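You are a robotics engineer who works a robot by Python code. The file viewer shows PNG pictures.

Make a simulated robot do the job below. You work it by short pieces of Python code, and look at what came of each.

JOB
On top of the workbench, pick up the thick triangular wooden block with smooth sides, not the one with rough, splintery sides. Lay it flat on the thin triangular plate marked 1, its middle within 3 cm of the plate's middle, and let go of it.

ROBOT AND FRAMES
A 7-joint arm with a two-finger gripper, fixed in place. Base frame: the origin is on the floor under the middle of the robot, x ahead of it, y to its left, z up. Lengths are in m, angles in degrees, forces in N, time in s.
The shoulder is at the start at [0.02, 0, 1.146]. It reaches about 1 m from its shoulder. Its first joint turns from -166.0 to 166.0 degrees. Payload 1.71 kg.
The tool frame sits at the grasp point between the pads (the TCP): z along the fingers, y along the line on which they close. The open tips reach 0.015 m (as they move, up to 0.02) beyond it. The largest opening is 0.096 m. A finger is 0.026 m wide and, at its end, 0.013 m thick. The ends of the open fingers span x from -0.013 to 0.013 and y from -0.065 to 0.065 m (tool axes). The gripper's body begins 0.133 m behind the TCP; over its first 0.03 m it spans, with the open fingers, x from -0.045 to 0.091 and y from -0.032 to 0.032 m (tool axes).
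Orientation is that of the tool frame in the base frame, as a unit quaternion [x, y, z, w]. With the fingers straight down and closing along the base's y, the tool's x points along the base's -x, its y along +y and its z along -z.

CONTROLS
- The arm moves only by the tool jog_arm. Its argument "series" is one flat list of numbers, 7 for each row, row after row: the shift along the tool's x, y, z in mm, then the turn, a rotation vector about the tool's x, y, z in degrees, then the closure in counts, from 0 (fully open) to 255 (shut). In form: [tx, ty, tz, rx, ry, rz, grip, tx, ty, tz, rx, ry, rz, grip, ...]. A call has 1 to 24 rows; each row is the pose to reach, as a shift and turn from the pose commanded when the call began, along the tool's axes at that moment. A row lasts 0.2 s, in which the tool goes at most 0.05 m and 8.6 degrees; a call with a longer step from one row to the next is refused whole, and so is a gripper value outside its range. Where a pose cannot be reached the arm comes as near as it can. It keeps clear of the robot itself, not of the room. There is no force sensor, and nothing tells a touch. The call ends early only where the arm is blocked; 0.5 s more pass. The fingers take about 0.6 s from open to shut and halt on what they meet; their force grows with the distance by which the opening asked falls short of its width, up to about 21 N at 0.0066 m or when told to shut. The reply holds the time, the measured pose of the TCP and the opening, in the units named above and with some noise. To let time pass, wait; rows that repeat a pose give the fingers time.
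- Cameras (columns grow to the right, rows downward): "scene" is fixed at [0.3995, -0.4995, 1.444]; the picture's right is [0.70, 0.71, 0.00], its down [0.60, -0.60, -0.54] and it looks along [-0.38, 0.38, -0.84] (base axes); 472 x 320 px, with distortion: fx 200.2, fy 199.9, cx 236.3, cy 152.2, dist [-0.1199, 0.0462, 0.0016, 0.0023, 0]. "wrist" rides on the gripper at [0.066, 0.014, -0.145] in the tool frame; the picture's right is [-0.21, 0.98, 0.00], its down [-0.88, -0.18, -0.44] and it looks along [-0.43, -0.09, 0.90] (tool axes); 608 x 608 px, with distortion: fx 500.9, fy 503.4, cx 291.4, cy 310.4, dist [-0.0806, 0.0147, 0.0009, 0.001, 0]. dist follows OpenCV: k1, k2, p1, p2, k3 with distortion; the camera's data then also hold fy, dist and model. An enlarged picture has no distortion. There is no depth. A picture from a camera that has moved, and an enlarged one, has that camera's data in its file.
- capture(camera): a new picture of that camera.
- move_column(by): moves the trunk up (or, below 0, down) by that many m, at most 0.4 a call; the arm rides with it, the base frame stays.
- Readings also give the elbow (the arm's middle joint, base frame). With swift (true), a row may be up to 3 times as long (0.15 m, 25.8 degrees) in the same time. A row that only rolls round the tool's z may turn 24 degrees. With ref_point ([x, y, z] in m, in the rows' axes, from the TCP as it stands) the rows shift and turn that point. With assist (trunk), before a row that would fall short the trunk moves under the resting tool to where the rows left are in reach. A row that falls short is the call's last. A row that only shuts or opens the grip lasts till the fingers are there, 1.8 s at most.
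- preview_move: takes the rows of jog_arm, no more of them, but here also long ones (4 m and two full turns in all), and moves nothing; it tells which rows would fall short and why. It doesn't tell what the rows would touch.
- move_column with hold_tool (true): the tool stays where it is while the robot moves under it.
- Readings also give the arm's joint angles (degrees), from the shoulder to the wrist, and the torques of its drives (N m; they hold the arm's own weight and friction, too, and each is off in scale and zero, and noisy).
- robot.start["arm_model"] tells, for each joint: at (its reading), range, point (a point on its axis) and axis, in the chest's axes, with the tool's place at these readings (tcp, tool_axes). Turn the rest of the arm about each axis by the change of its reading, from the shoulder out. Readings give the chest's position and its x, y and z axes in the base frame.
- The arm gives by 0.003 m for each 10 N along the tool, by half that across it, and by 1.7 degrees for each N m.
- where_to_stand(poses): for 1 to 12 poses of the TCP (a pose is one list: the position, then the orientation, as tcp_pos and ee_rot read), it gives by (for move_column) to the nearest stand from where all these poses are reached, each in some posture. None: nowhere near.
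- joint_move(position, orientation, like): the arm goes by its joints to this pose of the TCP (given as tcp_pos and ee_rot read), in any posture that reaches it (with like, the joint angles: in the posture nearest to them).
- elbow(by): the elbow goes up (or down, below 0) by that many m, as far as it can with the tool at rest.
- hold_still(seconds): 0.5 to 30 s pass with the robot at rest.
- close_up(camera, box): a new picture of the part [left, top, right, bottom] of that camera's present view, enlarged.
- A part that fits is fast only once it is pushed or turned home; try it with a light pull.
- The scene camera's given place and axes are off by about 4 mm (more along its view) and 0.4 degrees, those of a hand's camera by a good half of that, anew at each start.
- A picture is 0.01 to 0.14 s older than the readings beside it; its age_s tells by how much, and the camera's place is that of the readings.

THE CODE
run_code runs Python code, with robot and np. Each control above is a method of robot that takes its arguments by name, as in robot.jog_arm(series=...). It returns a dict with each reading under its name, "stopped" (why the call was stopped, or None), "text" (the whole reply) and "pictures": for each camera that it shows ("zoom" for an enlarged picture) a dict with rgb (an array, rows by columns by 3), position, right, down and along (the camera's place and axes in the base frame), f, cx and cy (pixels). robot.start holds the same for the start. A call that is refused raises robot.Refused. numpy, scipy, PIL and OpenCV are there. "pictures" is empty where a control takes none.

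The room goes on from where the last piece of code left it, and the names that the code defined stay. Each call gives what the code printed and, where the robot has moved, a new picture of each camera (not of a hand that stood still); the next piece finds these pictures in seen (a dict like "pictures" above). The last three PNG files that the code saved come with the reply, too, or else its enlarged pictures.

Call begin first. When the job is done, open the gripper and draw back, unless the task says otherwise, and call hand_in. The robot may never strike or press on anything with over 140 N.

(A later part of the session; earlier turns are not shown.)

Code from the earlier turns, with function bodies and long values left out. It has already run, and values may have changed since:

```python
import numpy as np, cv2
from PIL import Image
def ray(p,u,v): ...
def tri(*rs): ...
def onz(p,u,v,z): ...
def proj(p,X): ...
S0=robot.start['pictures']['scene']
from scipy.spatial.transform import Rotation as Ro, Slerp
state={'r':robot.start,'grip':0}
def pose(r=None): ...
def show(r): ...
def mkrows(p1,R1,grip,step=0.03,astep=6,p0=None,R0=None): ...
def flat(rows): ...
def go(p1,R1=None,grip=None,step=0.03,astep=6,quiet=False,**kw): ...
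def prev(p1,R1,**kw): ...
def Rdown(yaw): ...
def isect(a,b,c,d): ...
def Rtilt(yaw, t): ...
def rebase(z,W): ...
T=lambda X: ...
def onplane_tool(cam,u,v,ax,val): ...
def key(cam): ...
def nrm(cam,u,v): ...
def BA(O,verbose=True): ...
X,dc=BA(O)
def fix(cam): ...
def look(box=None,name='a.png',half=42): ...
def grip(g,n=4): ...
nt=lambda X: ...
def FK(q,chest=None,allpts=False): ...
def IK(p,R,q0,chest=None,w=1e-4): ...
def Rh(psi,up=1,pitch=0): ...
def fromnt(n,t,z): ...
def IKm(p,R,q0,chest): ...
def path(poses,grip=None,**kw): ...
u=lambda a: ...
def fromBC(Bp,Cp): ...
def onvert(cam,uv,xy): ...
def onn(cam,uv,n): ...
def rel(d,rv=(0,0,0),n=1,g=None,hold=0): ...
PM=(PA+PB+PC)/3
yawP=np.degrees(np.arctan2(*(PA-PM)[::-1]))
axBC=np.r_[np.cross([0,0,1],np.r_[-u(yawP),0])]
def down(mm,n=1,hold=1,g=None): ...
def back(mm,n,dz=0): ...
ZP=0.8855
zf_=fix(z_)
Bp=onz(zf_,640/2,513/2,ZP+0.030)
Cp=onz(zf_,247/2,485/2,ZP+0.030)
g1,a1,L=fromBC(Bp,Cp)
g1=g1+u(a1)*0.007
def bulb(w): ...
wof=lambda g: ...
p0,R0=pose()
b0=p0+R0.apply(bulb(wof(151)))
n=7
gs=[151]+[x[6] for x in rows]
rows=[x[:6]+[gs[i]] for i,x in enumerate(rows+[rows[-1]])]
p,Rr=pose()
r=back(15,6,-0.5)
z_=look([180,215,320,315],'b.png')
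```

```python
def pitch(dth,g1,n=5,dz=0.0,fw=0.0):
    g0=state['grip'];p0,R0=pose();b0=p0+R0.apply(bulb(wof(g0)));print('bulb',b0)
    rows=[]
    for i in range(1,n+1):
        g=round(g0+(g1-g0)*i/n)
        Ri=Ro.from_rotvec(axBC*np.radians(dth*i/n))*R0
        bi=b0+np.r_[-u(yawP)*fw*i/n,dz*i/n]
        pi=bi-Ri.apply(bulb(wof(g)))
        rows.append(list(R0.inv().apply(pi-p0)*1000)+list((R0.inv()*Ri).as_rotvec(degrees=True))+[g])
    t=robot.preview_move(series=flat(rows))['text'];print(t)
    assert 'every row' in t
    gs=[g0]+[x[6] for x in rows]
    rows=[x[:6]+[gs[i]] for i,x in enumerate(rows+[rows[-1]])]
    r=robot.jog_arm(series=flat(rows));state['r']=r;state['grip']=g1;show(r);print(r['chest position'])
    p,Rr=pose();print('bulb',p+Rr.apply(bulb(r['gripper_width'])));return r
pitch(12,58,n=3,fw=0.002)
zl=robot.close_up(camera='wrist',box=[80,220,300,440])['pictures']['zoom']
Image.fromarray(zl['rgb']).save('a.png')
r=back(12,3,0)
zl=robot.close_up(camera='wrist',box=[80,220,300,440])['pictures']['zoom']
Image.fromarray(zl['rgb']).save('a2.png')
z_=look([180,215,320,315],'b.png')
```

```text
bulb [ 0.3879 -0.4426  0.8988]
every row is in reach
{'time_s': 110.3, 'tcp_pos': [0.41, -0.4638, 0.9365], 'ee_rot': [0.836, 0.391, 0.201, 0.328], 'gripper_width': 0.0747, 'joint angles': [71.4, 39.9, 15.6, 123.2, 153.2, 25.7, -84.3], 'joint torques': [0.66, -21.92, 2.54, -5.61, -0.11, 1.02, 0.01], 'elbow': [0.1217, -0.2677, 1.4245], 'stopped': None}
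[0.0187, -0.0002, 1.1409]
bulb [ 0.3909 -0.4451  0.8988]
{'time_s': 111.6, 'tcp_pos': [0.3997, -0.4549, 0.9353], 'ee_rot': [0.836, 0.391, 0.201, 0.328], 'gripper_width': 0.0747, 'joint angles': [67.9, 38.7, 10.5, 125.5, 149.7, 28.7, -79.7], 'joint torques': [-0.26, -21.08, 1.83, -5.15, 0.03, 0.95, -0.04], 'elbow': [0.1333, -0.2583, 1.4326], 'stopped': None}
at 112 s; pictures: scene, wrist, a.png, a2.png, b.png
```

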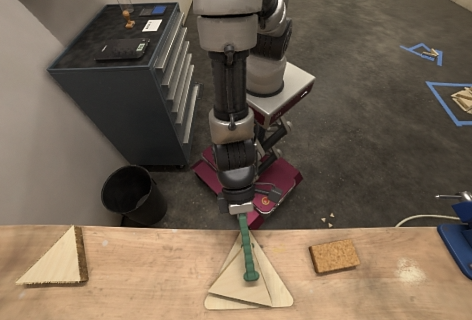

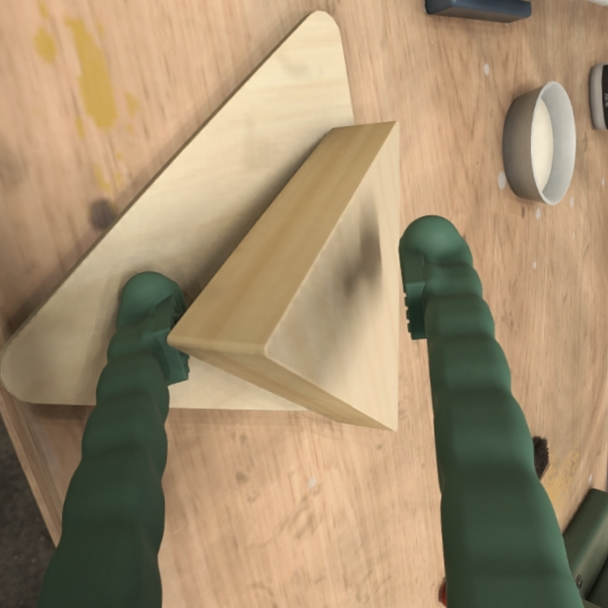

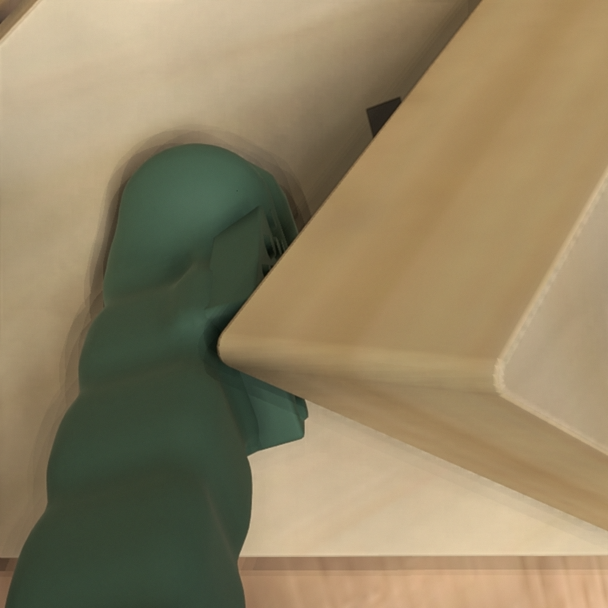

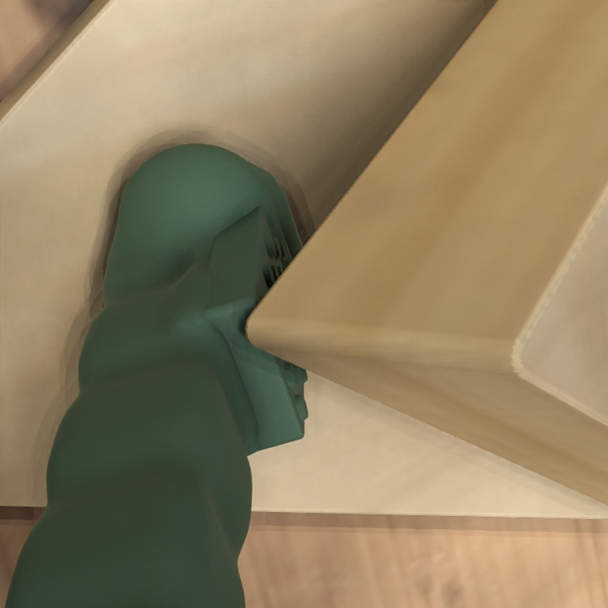

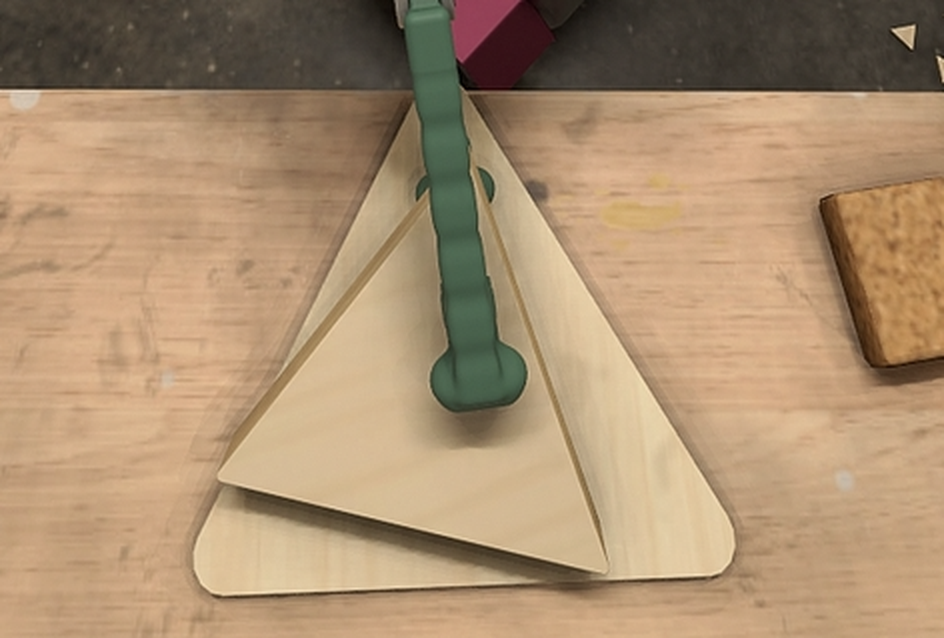

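```python
r=back(12,3,0)
zl=robot.close_up(camera='wrist',box=[80,220,300,440])['pictures']['zoom']
Image.fromarray(zl['rgb']).save('a.png')
z_=look([180,215,320,315],'b.png')
```

```text
{'time_s': 116.4, 'tcp_pos': [0.392, -0.4451, 0.9362], 'ee_rot': [0.836, 0.391, 0.201, 0.328], 'gripper_width': 0.0747, 'joint angles': [66.2, 37.8, 7.6, 127.6, 148.1, 30.9, -77.8], 'joint torques': [-0.08, -21.77, 1.23, -5.17, 0.08, 0.96, -0.03], 'elbow': [0.1382, -0.2497, 1.4344], 'stopped': None}
at 117 s; pictures: scene, wrist, a.png, b.png
```

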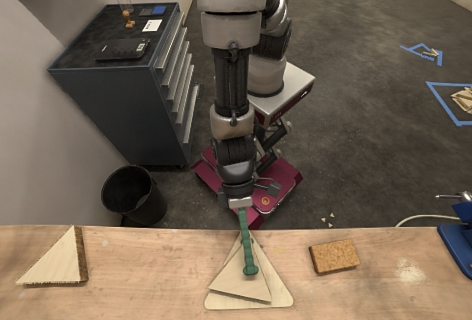

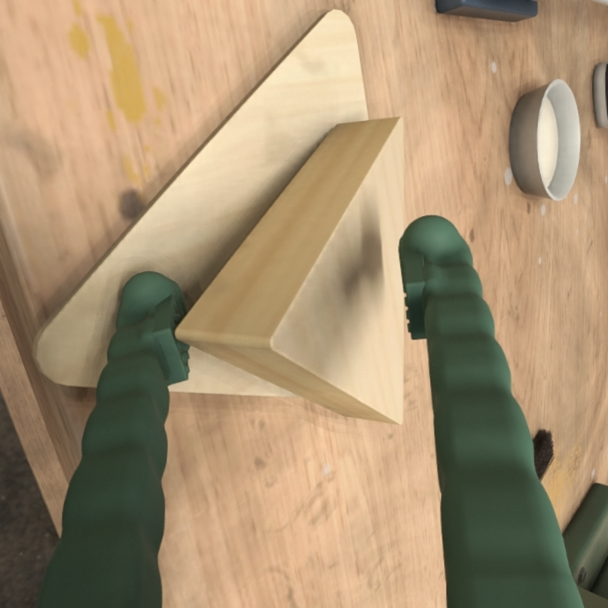

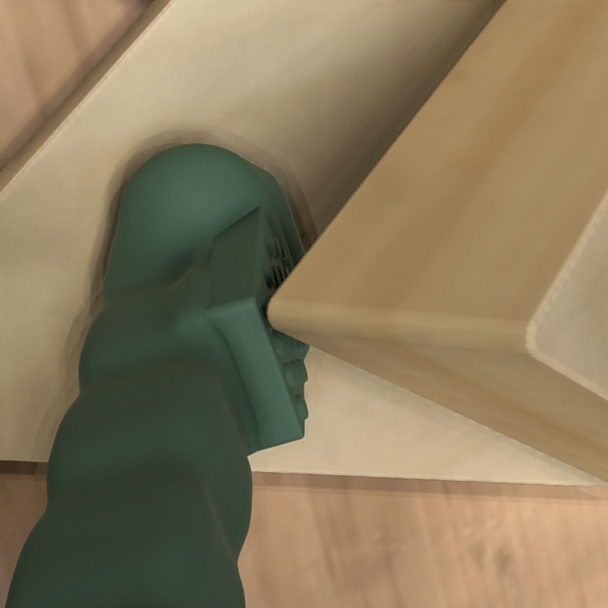

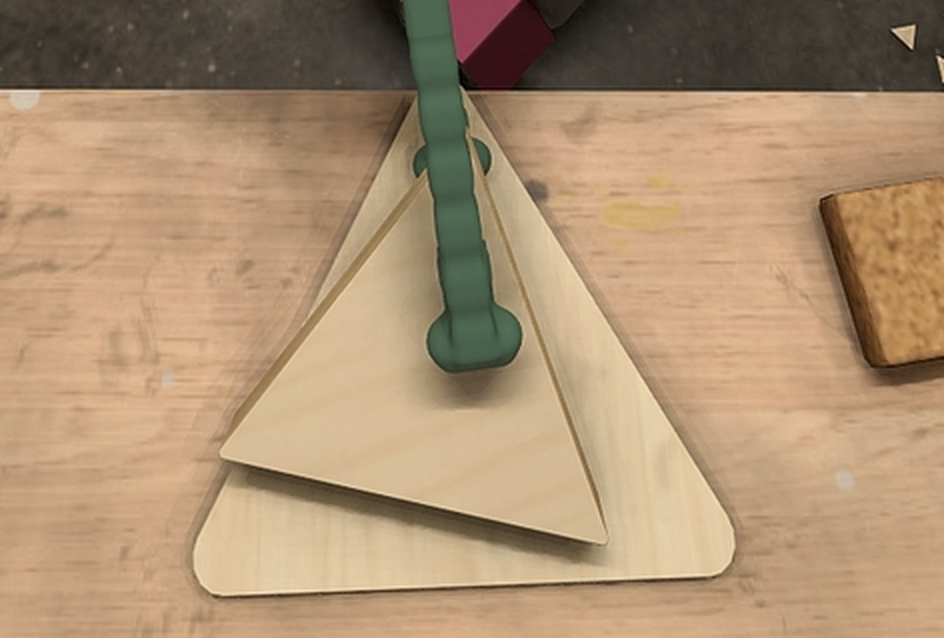

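```python
def meas(z,Bq,Cq,lean=0.008,h=0.029):
    zf_=fix(z);Bp=onz(zf_,Bq[0]/2,Bq[1]/2,ZP+h);Cp=onz(zf_,Cq[0]/2,Cq[1]/2,ZP+h)
    g1,a1,L=fromBC(Bp,Cp);g1=g1+u(a1)*lean
    print('offset n,t',nt(g1)-nt(PM),'yaw',a1,L);return g1,a1
g1,a1=meas(z_,(607,543),(221,457))
r=rel(pose()[1].inv().apply(np.r_[-u(yawP)*10,0]),n=3,hold=0)
r=back(14,3,0)
zl=robot.close_up(camera='wrist',box=[80,220,300,440])['pictures']['zoom']
Image.fromarray(zl['rgb']).save('a.png')
z_=look([180,215,320,315],'b.png')
```

```text
offset n,t [-0.011 -0.012] yaw 125.19116274928776 0.14460129885895273
{'time_s': 121.1, 'tcp_pos': [0.3993, -0.4524, 0.9362], 'ee_rot': [0.836, 0.393, 0.2, 0.327], 'gripper_width': 0.0747, 'joint angles': [66.0, 38.3, 8.0, 125.8, 147.8, 29.5, -77.0], 'joint torques': [-0.06, -21.51, 1.02, -4.99, 0.11, 0.91, 0.05], 'elbow': [0.1386, -0.2523, 1.4381], 'stopped': None}
{'time_s': 122.0, 'tcp_pos': [0.3887, -0.4447, 0.9363], 'ee_rot': [0.835, 0.392, 0.201, 0.329], 'gripper_width': 0.0747, 'joint angles': [65.9, 37.5, 7.1, 128.3, 147.9, 31.4, -77.5], 'joint torques': [0.45, -21.1, 1.15, -5.16, 0.08, 0.95, 0.01], 'elbow': [0.1346, -0.2498, 1.4376], 'stopped': None}
at 122 s; pictures: scene, wrist, a.png, b.png
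```

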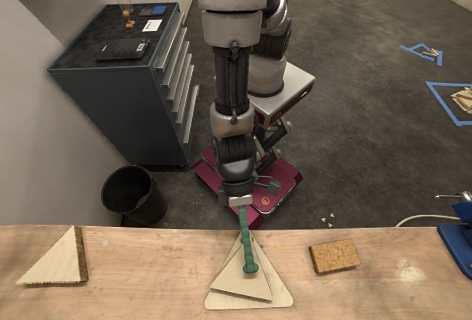

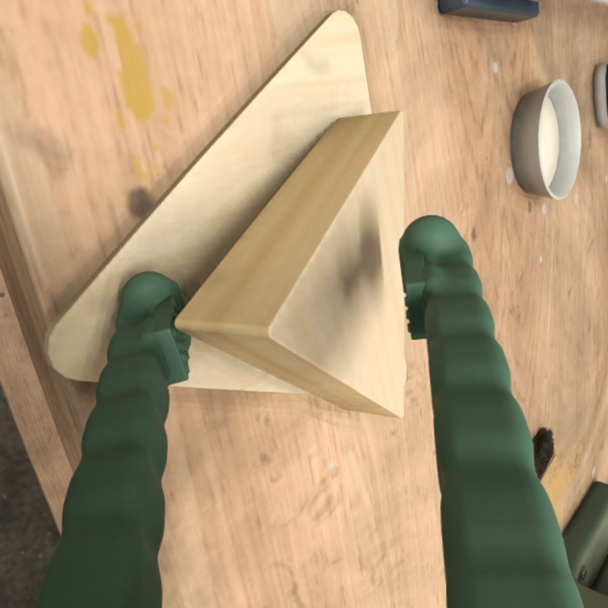

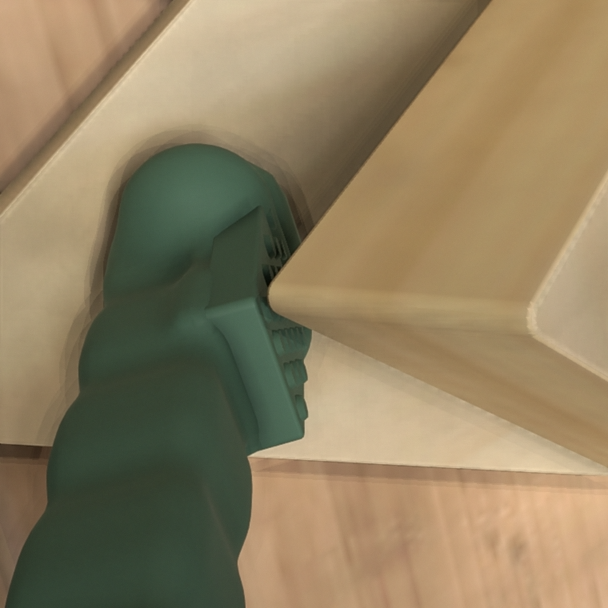

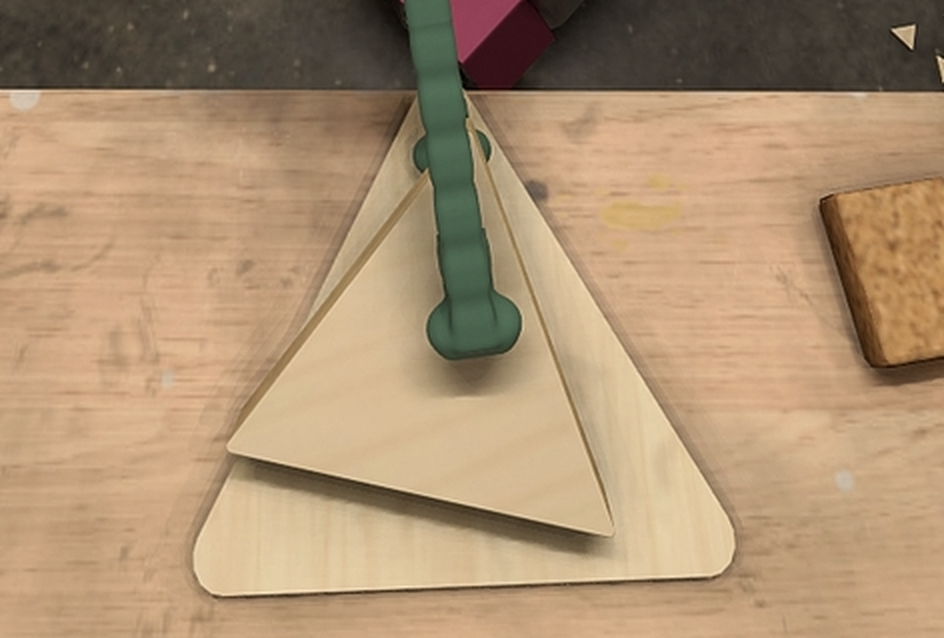

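```python
pitch(12,0,n=4,fw=0.001)
zl=robot.close_up(camera='wrist',box=[60,220,280,440])['pictures']['zoom']
Image.fromarray(zl['rgb']).save('a.png')
r=back(7,3,0)
zl=robot.close_up(camera='wrist',box=[60,220,280,440])['pictures']['zoom']
Image.fromarray(zl['rgb']).save('a2.png')
z_=look([180,215,320,315],'b.png')
```

```text
bulb [ 0.3698 -0.4263  0.8987]
every row is in reach
{'time_s': 125.0, 'tcp_pos': [0.4036, -0.4557, 0.9332], 'ee_rot': [0.869, 0.402, 0.16, 0.239], 'gripper_width': 0.0962, 'joint angles': [72.8, 38.5, 19.6, 117.5, 136.7, 6.4, -65.6], 'joint torques': [-0.13, -21.68, 1.7, -6.06, 0.11, 0.65, 0.01], 'elbow': [0.1133, -0.262, 1.4329], 'stopped': None}
[0.0187, 0.0, 1.1416]
bulb [ 0.3707 -0.4253  0.8982]
{'time_s': 125.8, 'tcp_pos': [0.3984, -0.4522, 0.9333], 'ee_rot': [0.87, 0.401, 0.161, 0.239], 'gripper_width': 0.0962, 'joint angles': [72.6, 38.0, 18.7, 118.7, 136.6, 7.6, -65.6], 'joint torques': [0.74, -22.14, 2.06, -5.83, -0.03, 0.6, 0.12], 'elbow': [0.1125, -0.2595, 1.4371], 'stopped': None}
at 126 s; pictures: scene, wrist, a.png, a2.png, b.png
```

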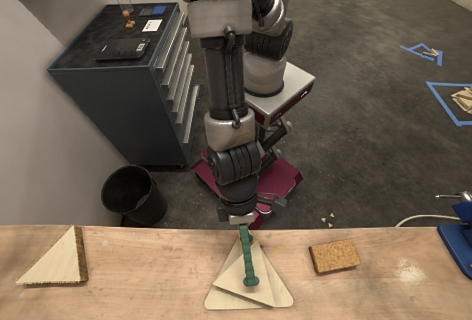

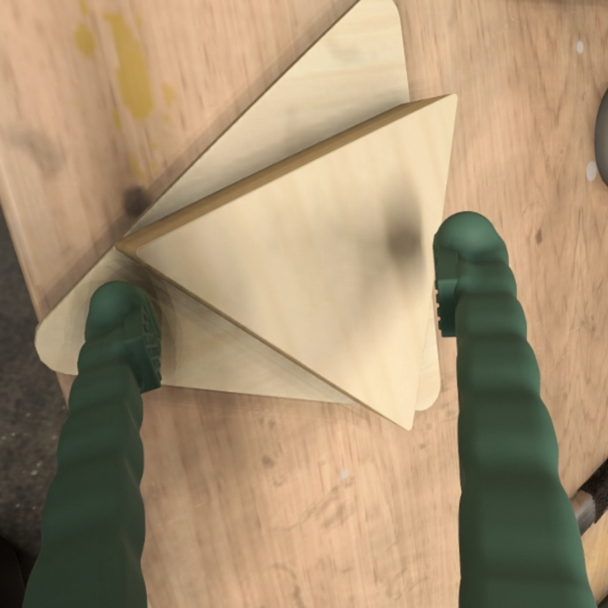

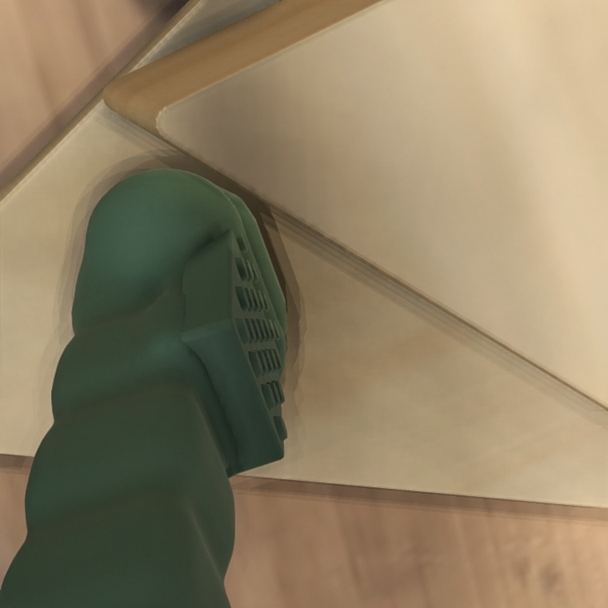

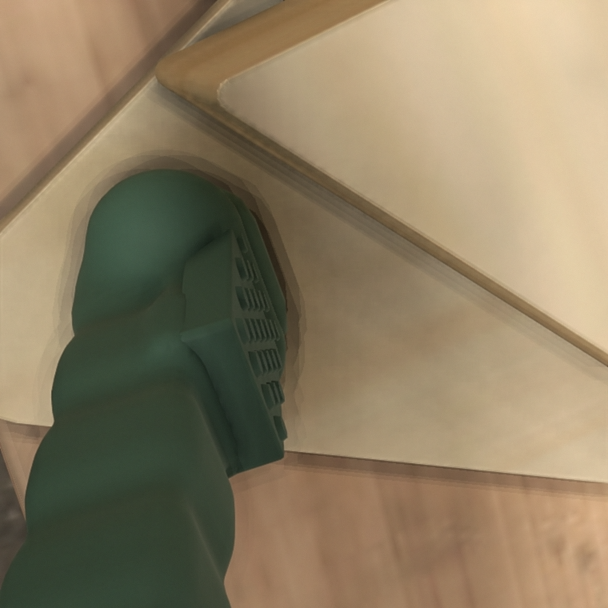

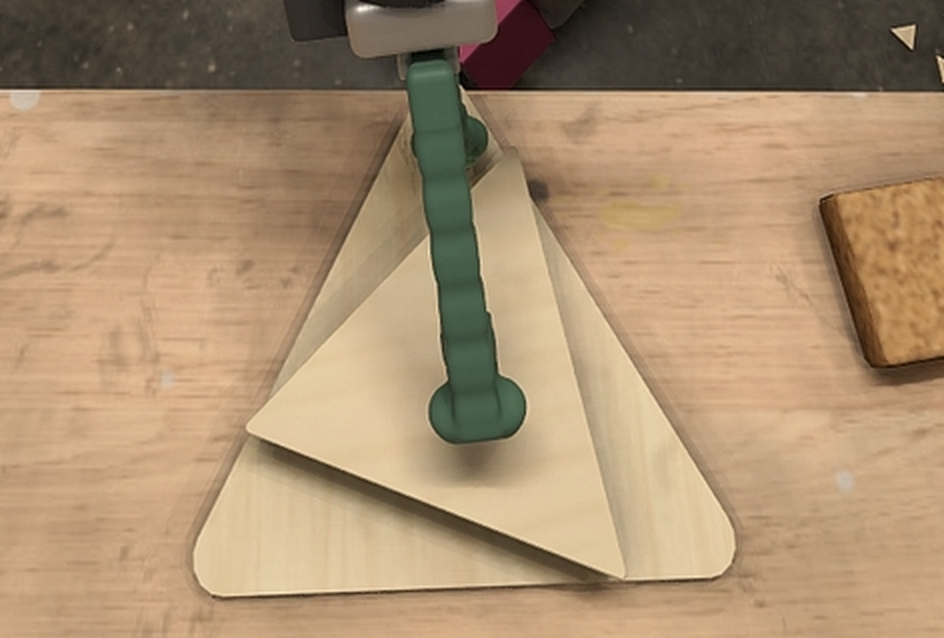

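```python
r=rel(pose()[1].inv().apply(np.r_[u(yawP)*8,45]),n=5)
p,Rr=pose()
tgt=p+np.r_[u(yawP)*0.07,0.07]
prev(tgt,Rr)
r=go(tgt,Rr,step=0.015)
r=robot.hold_still(seconds=2);state['r']=r
zE=look([180,215,320,315],'b.png')
```

```text
{'time_s': 127.2, 'tcp_pos': [0.3913, -0.4455, 0.9781], 'ee_rot': [0.87, 0.401, 0.161, 0.239], 'gripper_width': 0.0962, 'joint angles': [81.7, 33.6, 29.9, 119.8, 134.0, 0.5, -63.8], 'joint torques': [0.68, -19.95, 3.16, -5.91, -0.11, 0.55, 0.12], 'elbow': [0.0741, -0.2447, 1.4588], 'stopped': None}
every row is in reach
{'time_s': 129.2, 'tcp_pos': [0.3395, -0.3997, 1.0485], 'ee_rot': [0.869, 0.401, 0.16, 0.239], 'gripper_width': 0.0962, 'joint angles': [109.3, 25.2, 57.9, 129.2, 136.7, -7.4, -67.7], 'joint torques': [1.01, -13.02, 4.13, -6.33, 0.01, 0.56, -0.01], 'elbow': [-0.0099, -0.1891, 1.4985], 'stopped': None}
at 131 s; pictures: scene, wrist, b.png
```

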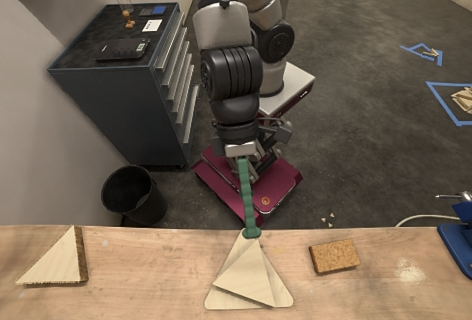

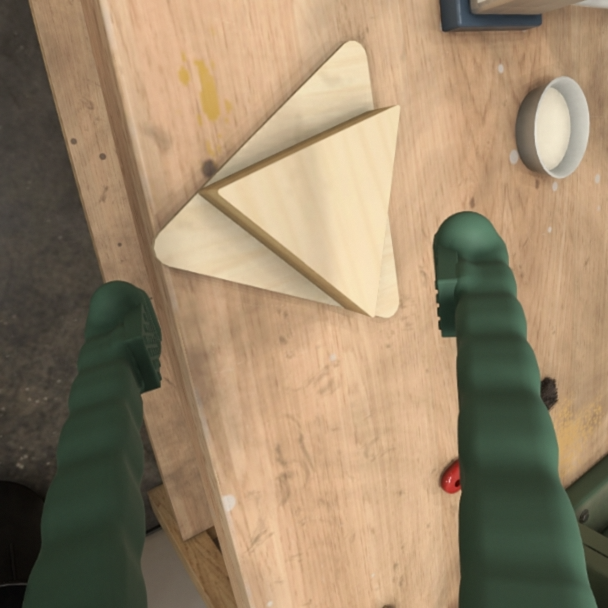

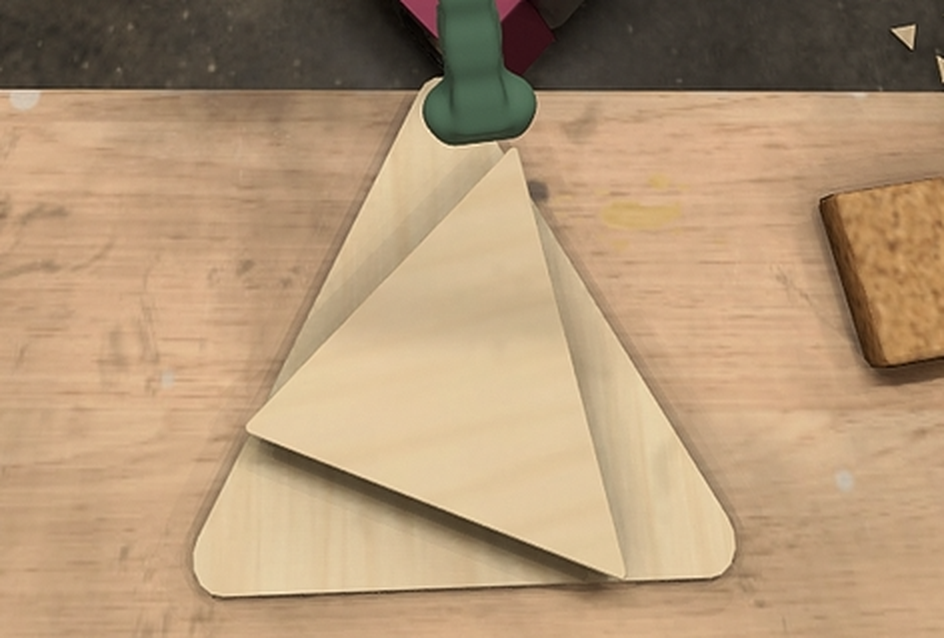

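```python
WE=fix(robot.capture(camera='wrist')['pictures']['wrist']);zEf=fix(zE)
T3=[tri(ray(zEf,a[0]/2,a[1]/2),ray(WE,*b)) for a,b in [((514,148),(217,190)),((625,577),(400,105)),((246,429),(374,317))]]
for t in T3: print(t)
Gb=np.mean([t[0] for t in T3],0)
E=[[onz(zEf,q[0]/2,q[1]/2,ZP) for q in e] for e in [[(418,92),(198,540)],[(537,205),(731,514)],[(220,595),(712,576)]]]
QA=isect(*E[0],*E[1]);QB=isect(*E[1],*E[2]);QC=isect(*E[0],*E[2]);QM=(QA+QB+QC)/3
print('block',Gb,'plate',QM,'offset',np.linalg.norm(Gb[:2]-QM),'plate moved',np.linalg.norm(QM-PM))
SE=robot.capture(camera='scene')['pictures']['scene']
Image.fromarray(np.vstack([S0['rgb'][200:],SE['rgb'][200:]])).resize((1416,720),Image.LANCZOS).save('a.png')
print('brush hole now',onz(WE,456,483,0.893),'before',X['hole'])
```

```text
(array([ 0.3879, -0.4054,  0.9164]), [0.0012, 0.0012])
(array([ 0.5097, -0.4829,  0.9182]), [0.0002, 0.0002])
(array([ 0.3819, -0.5508,  0.9165]), [0.0005, 0.0005])
block [ 0.4265 -0.4797  0.917 ] plate [ 0.4287 -0.4816] offset 0.002931720799094501 plate moved 0.0016192316817717014
brush hole now [ 0.3011 -0.7692  0.893 ] before [ 0.3005 -0.7731  0.8929]
at 131 s; pictures: a.png
```

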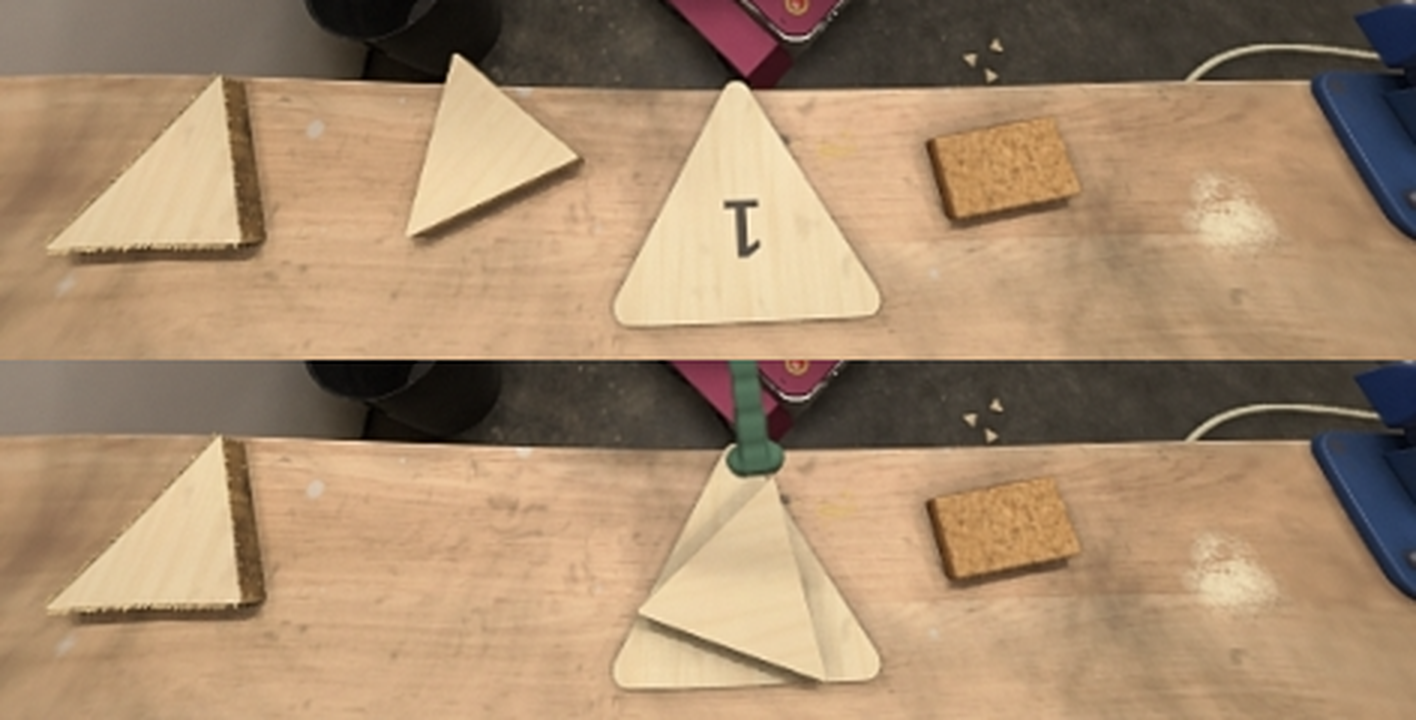

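Request:
hand_in()

```text
Handed in.
```

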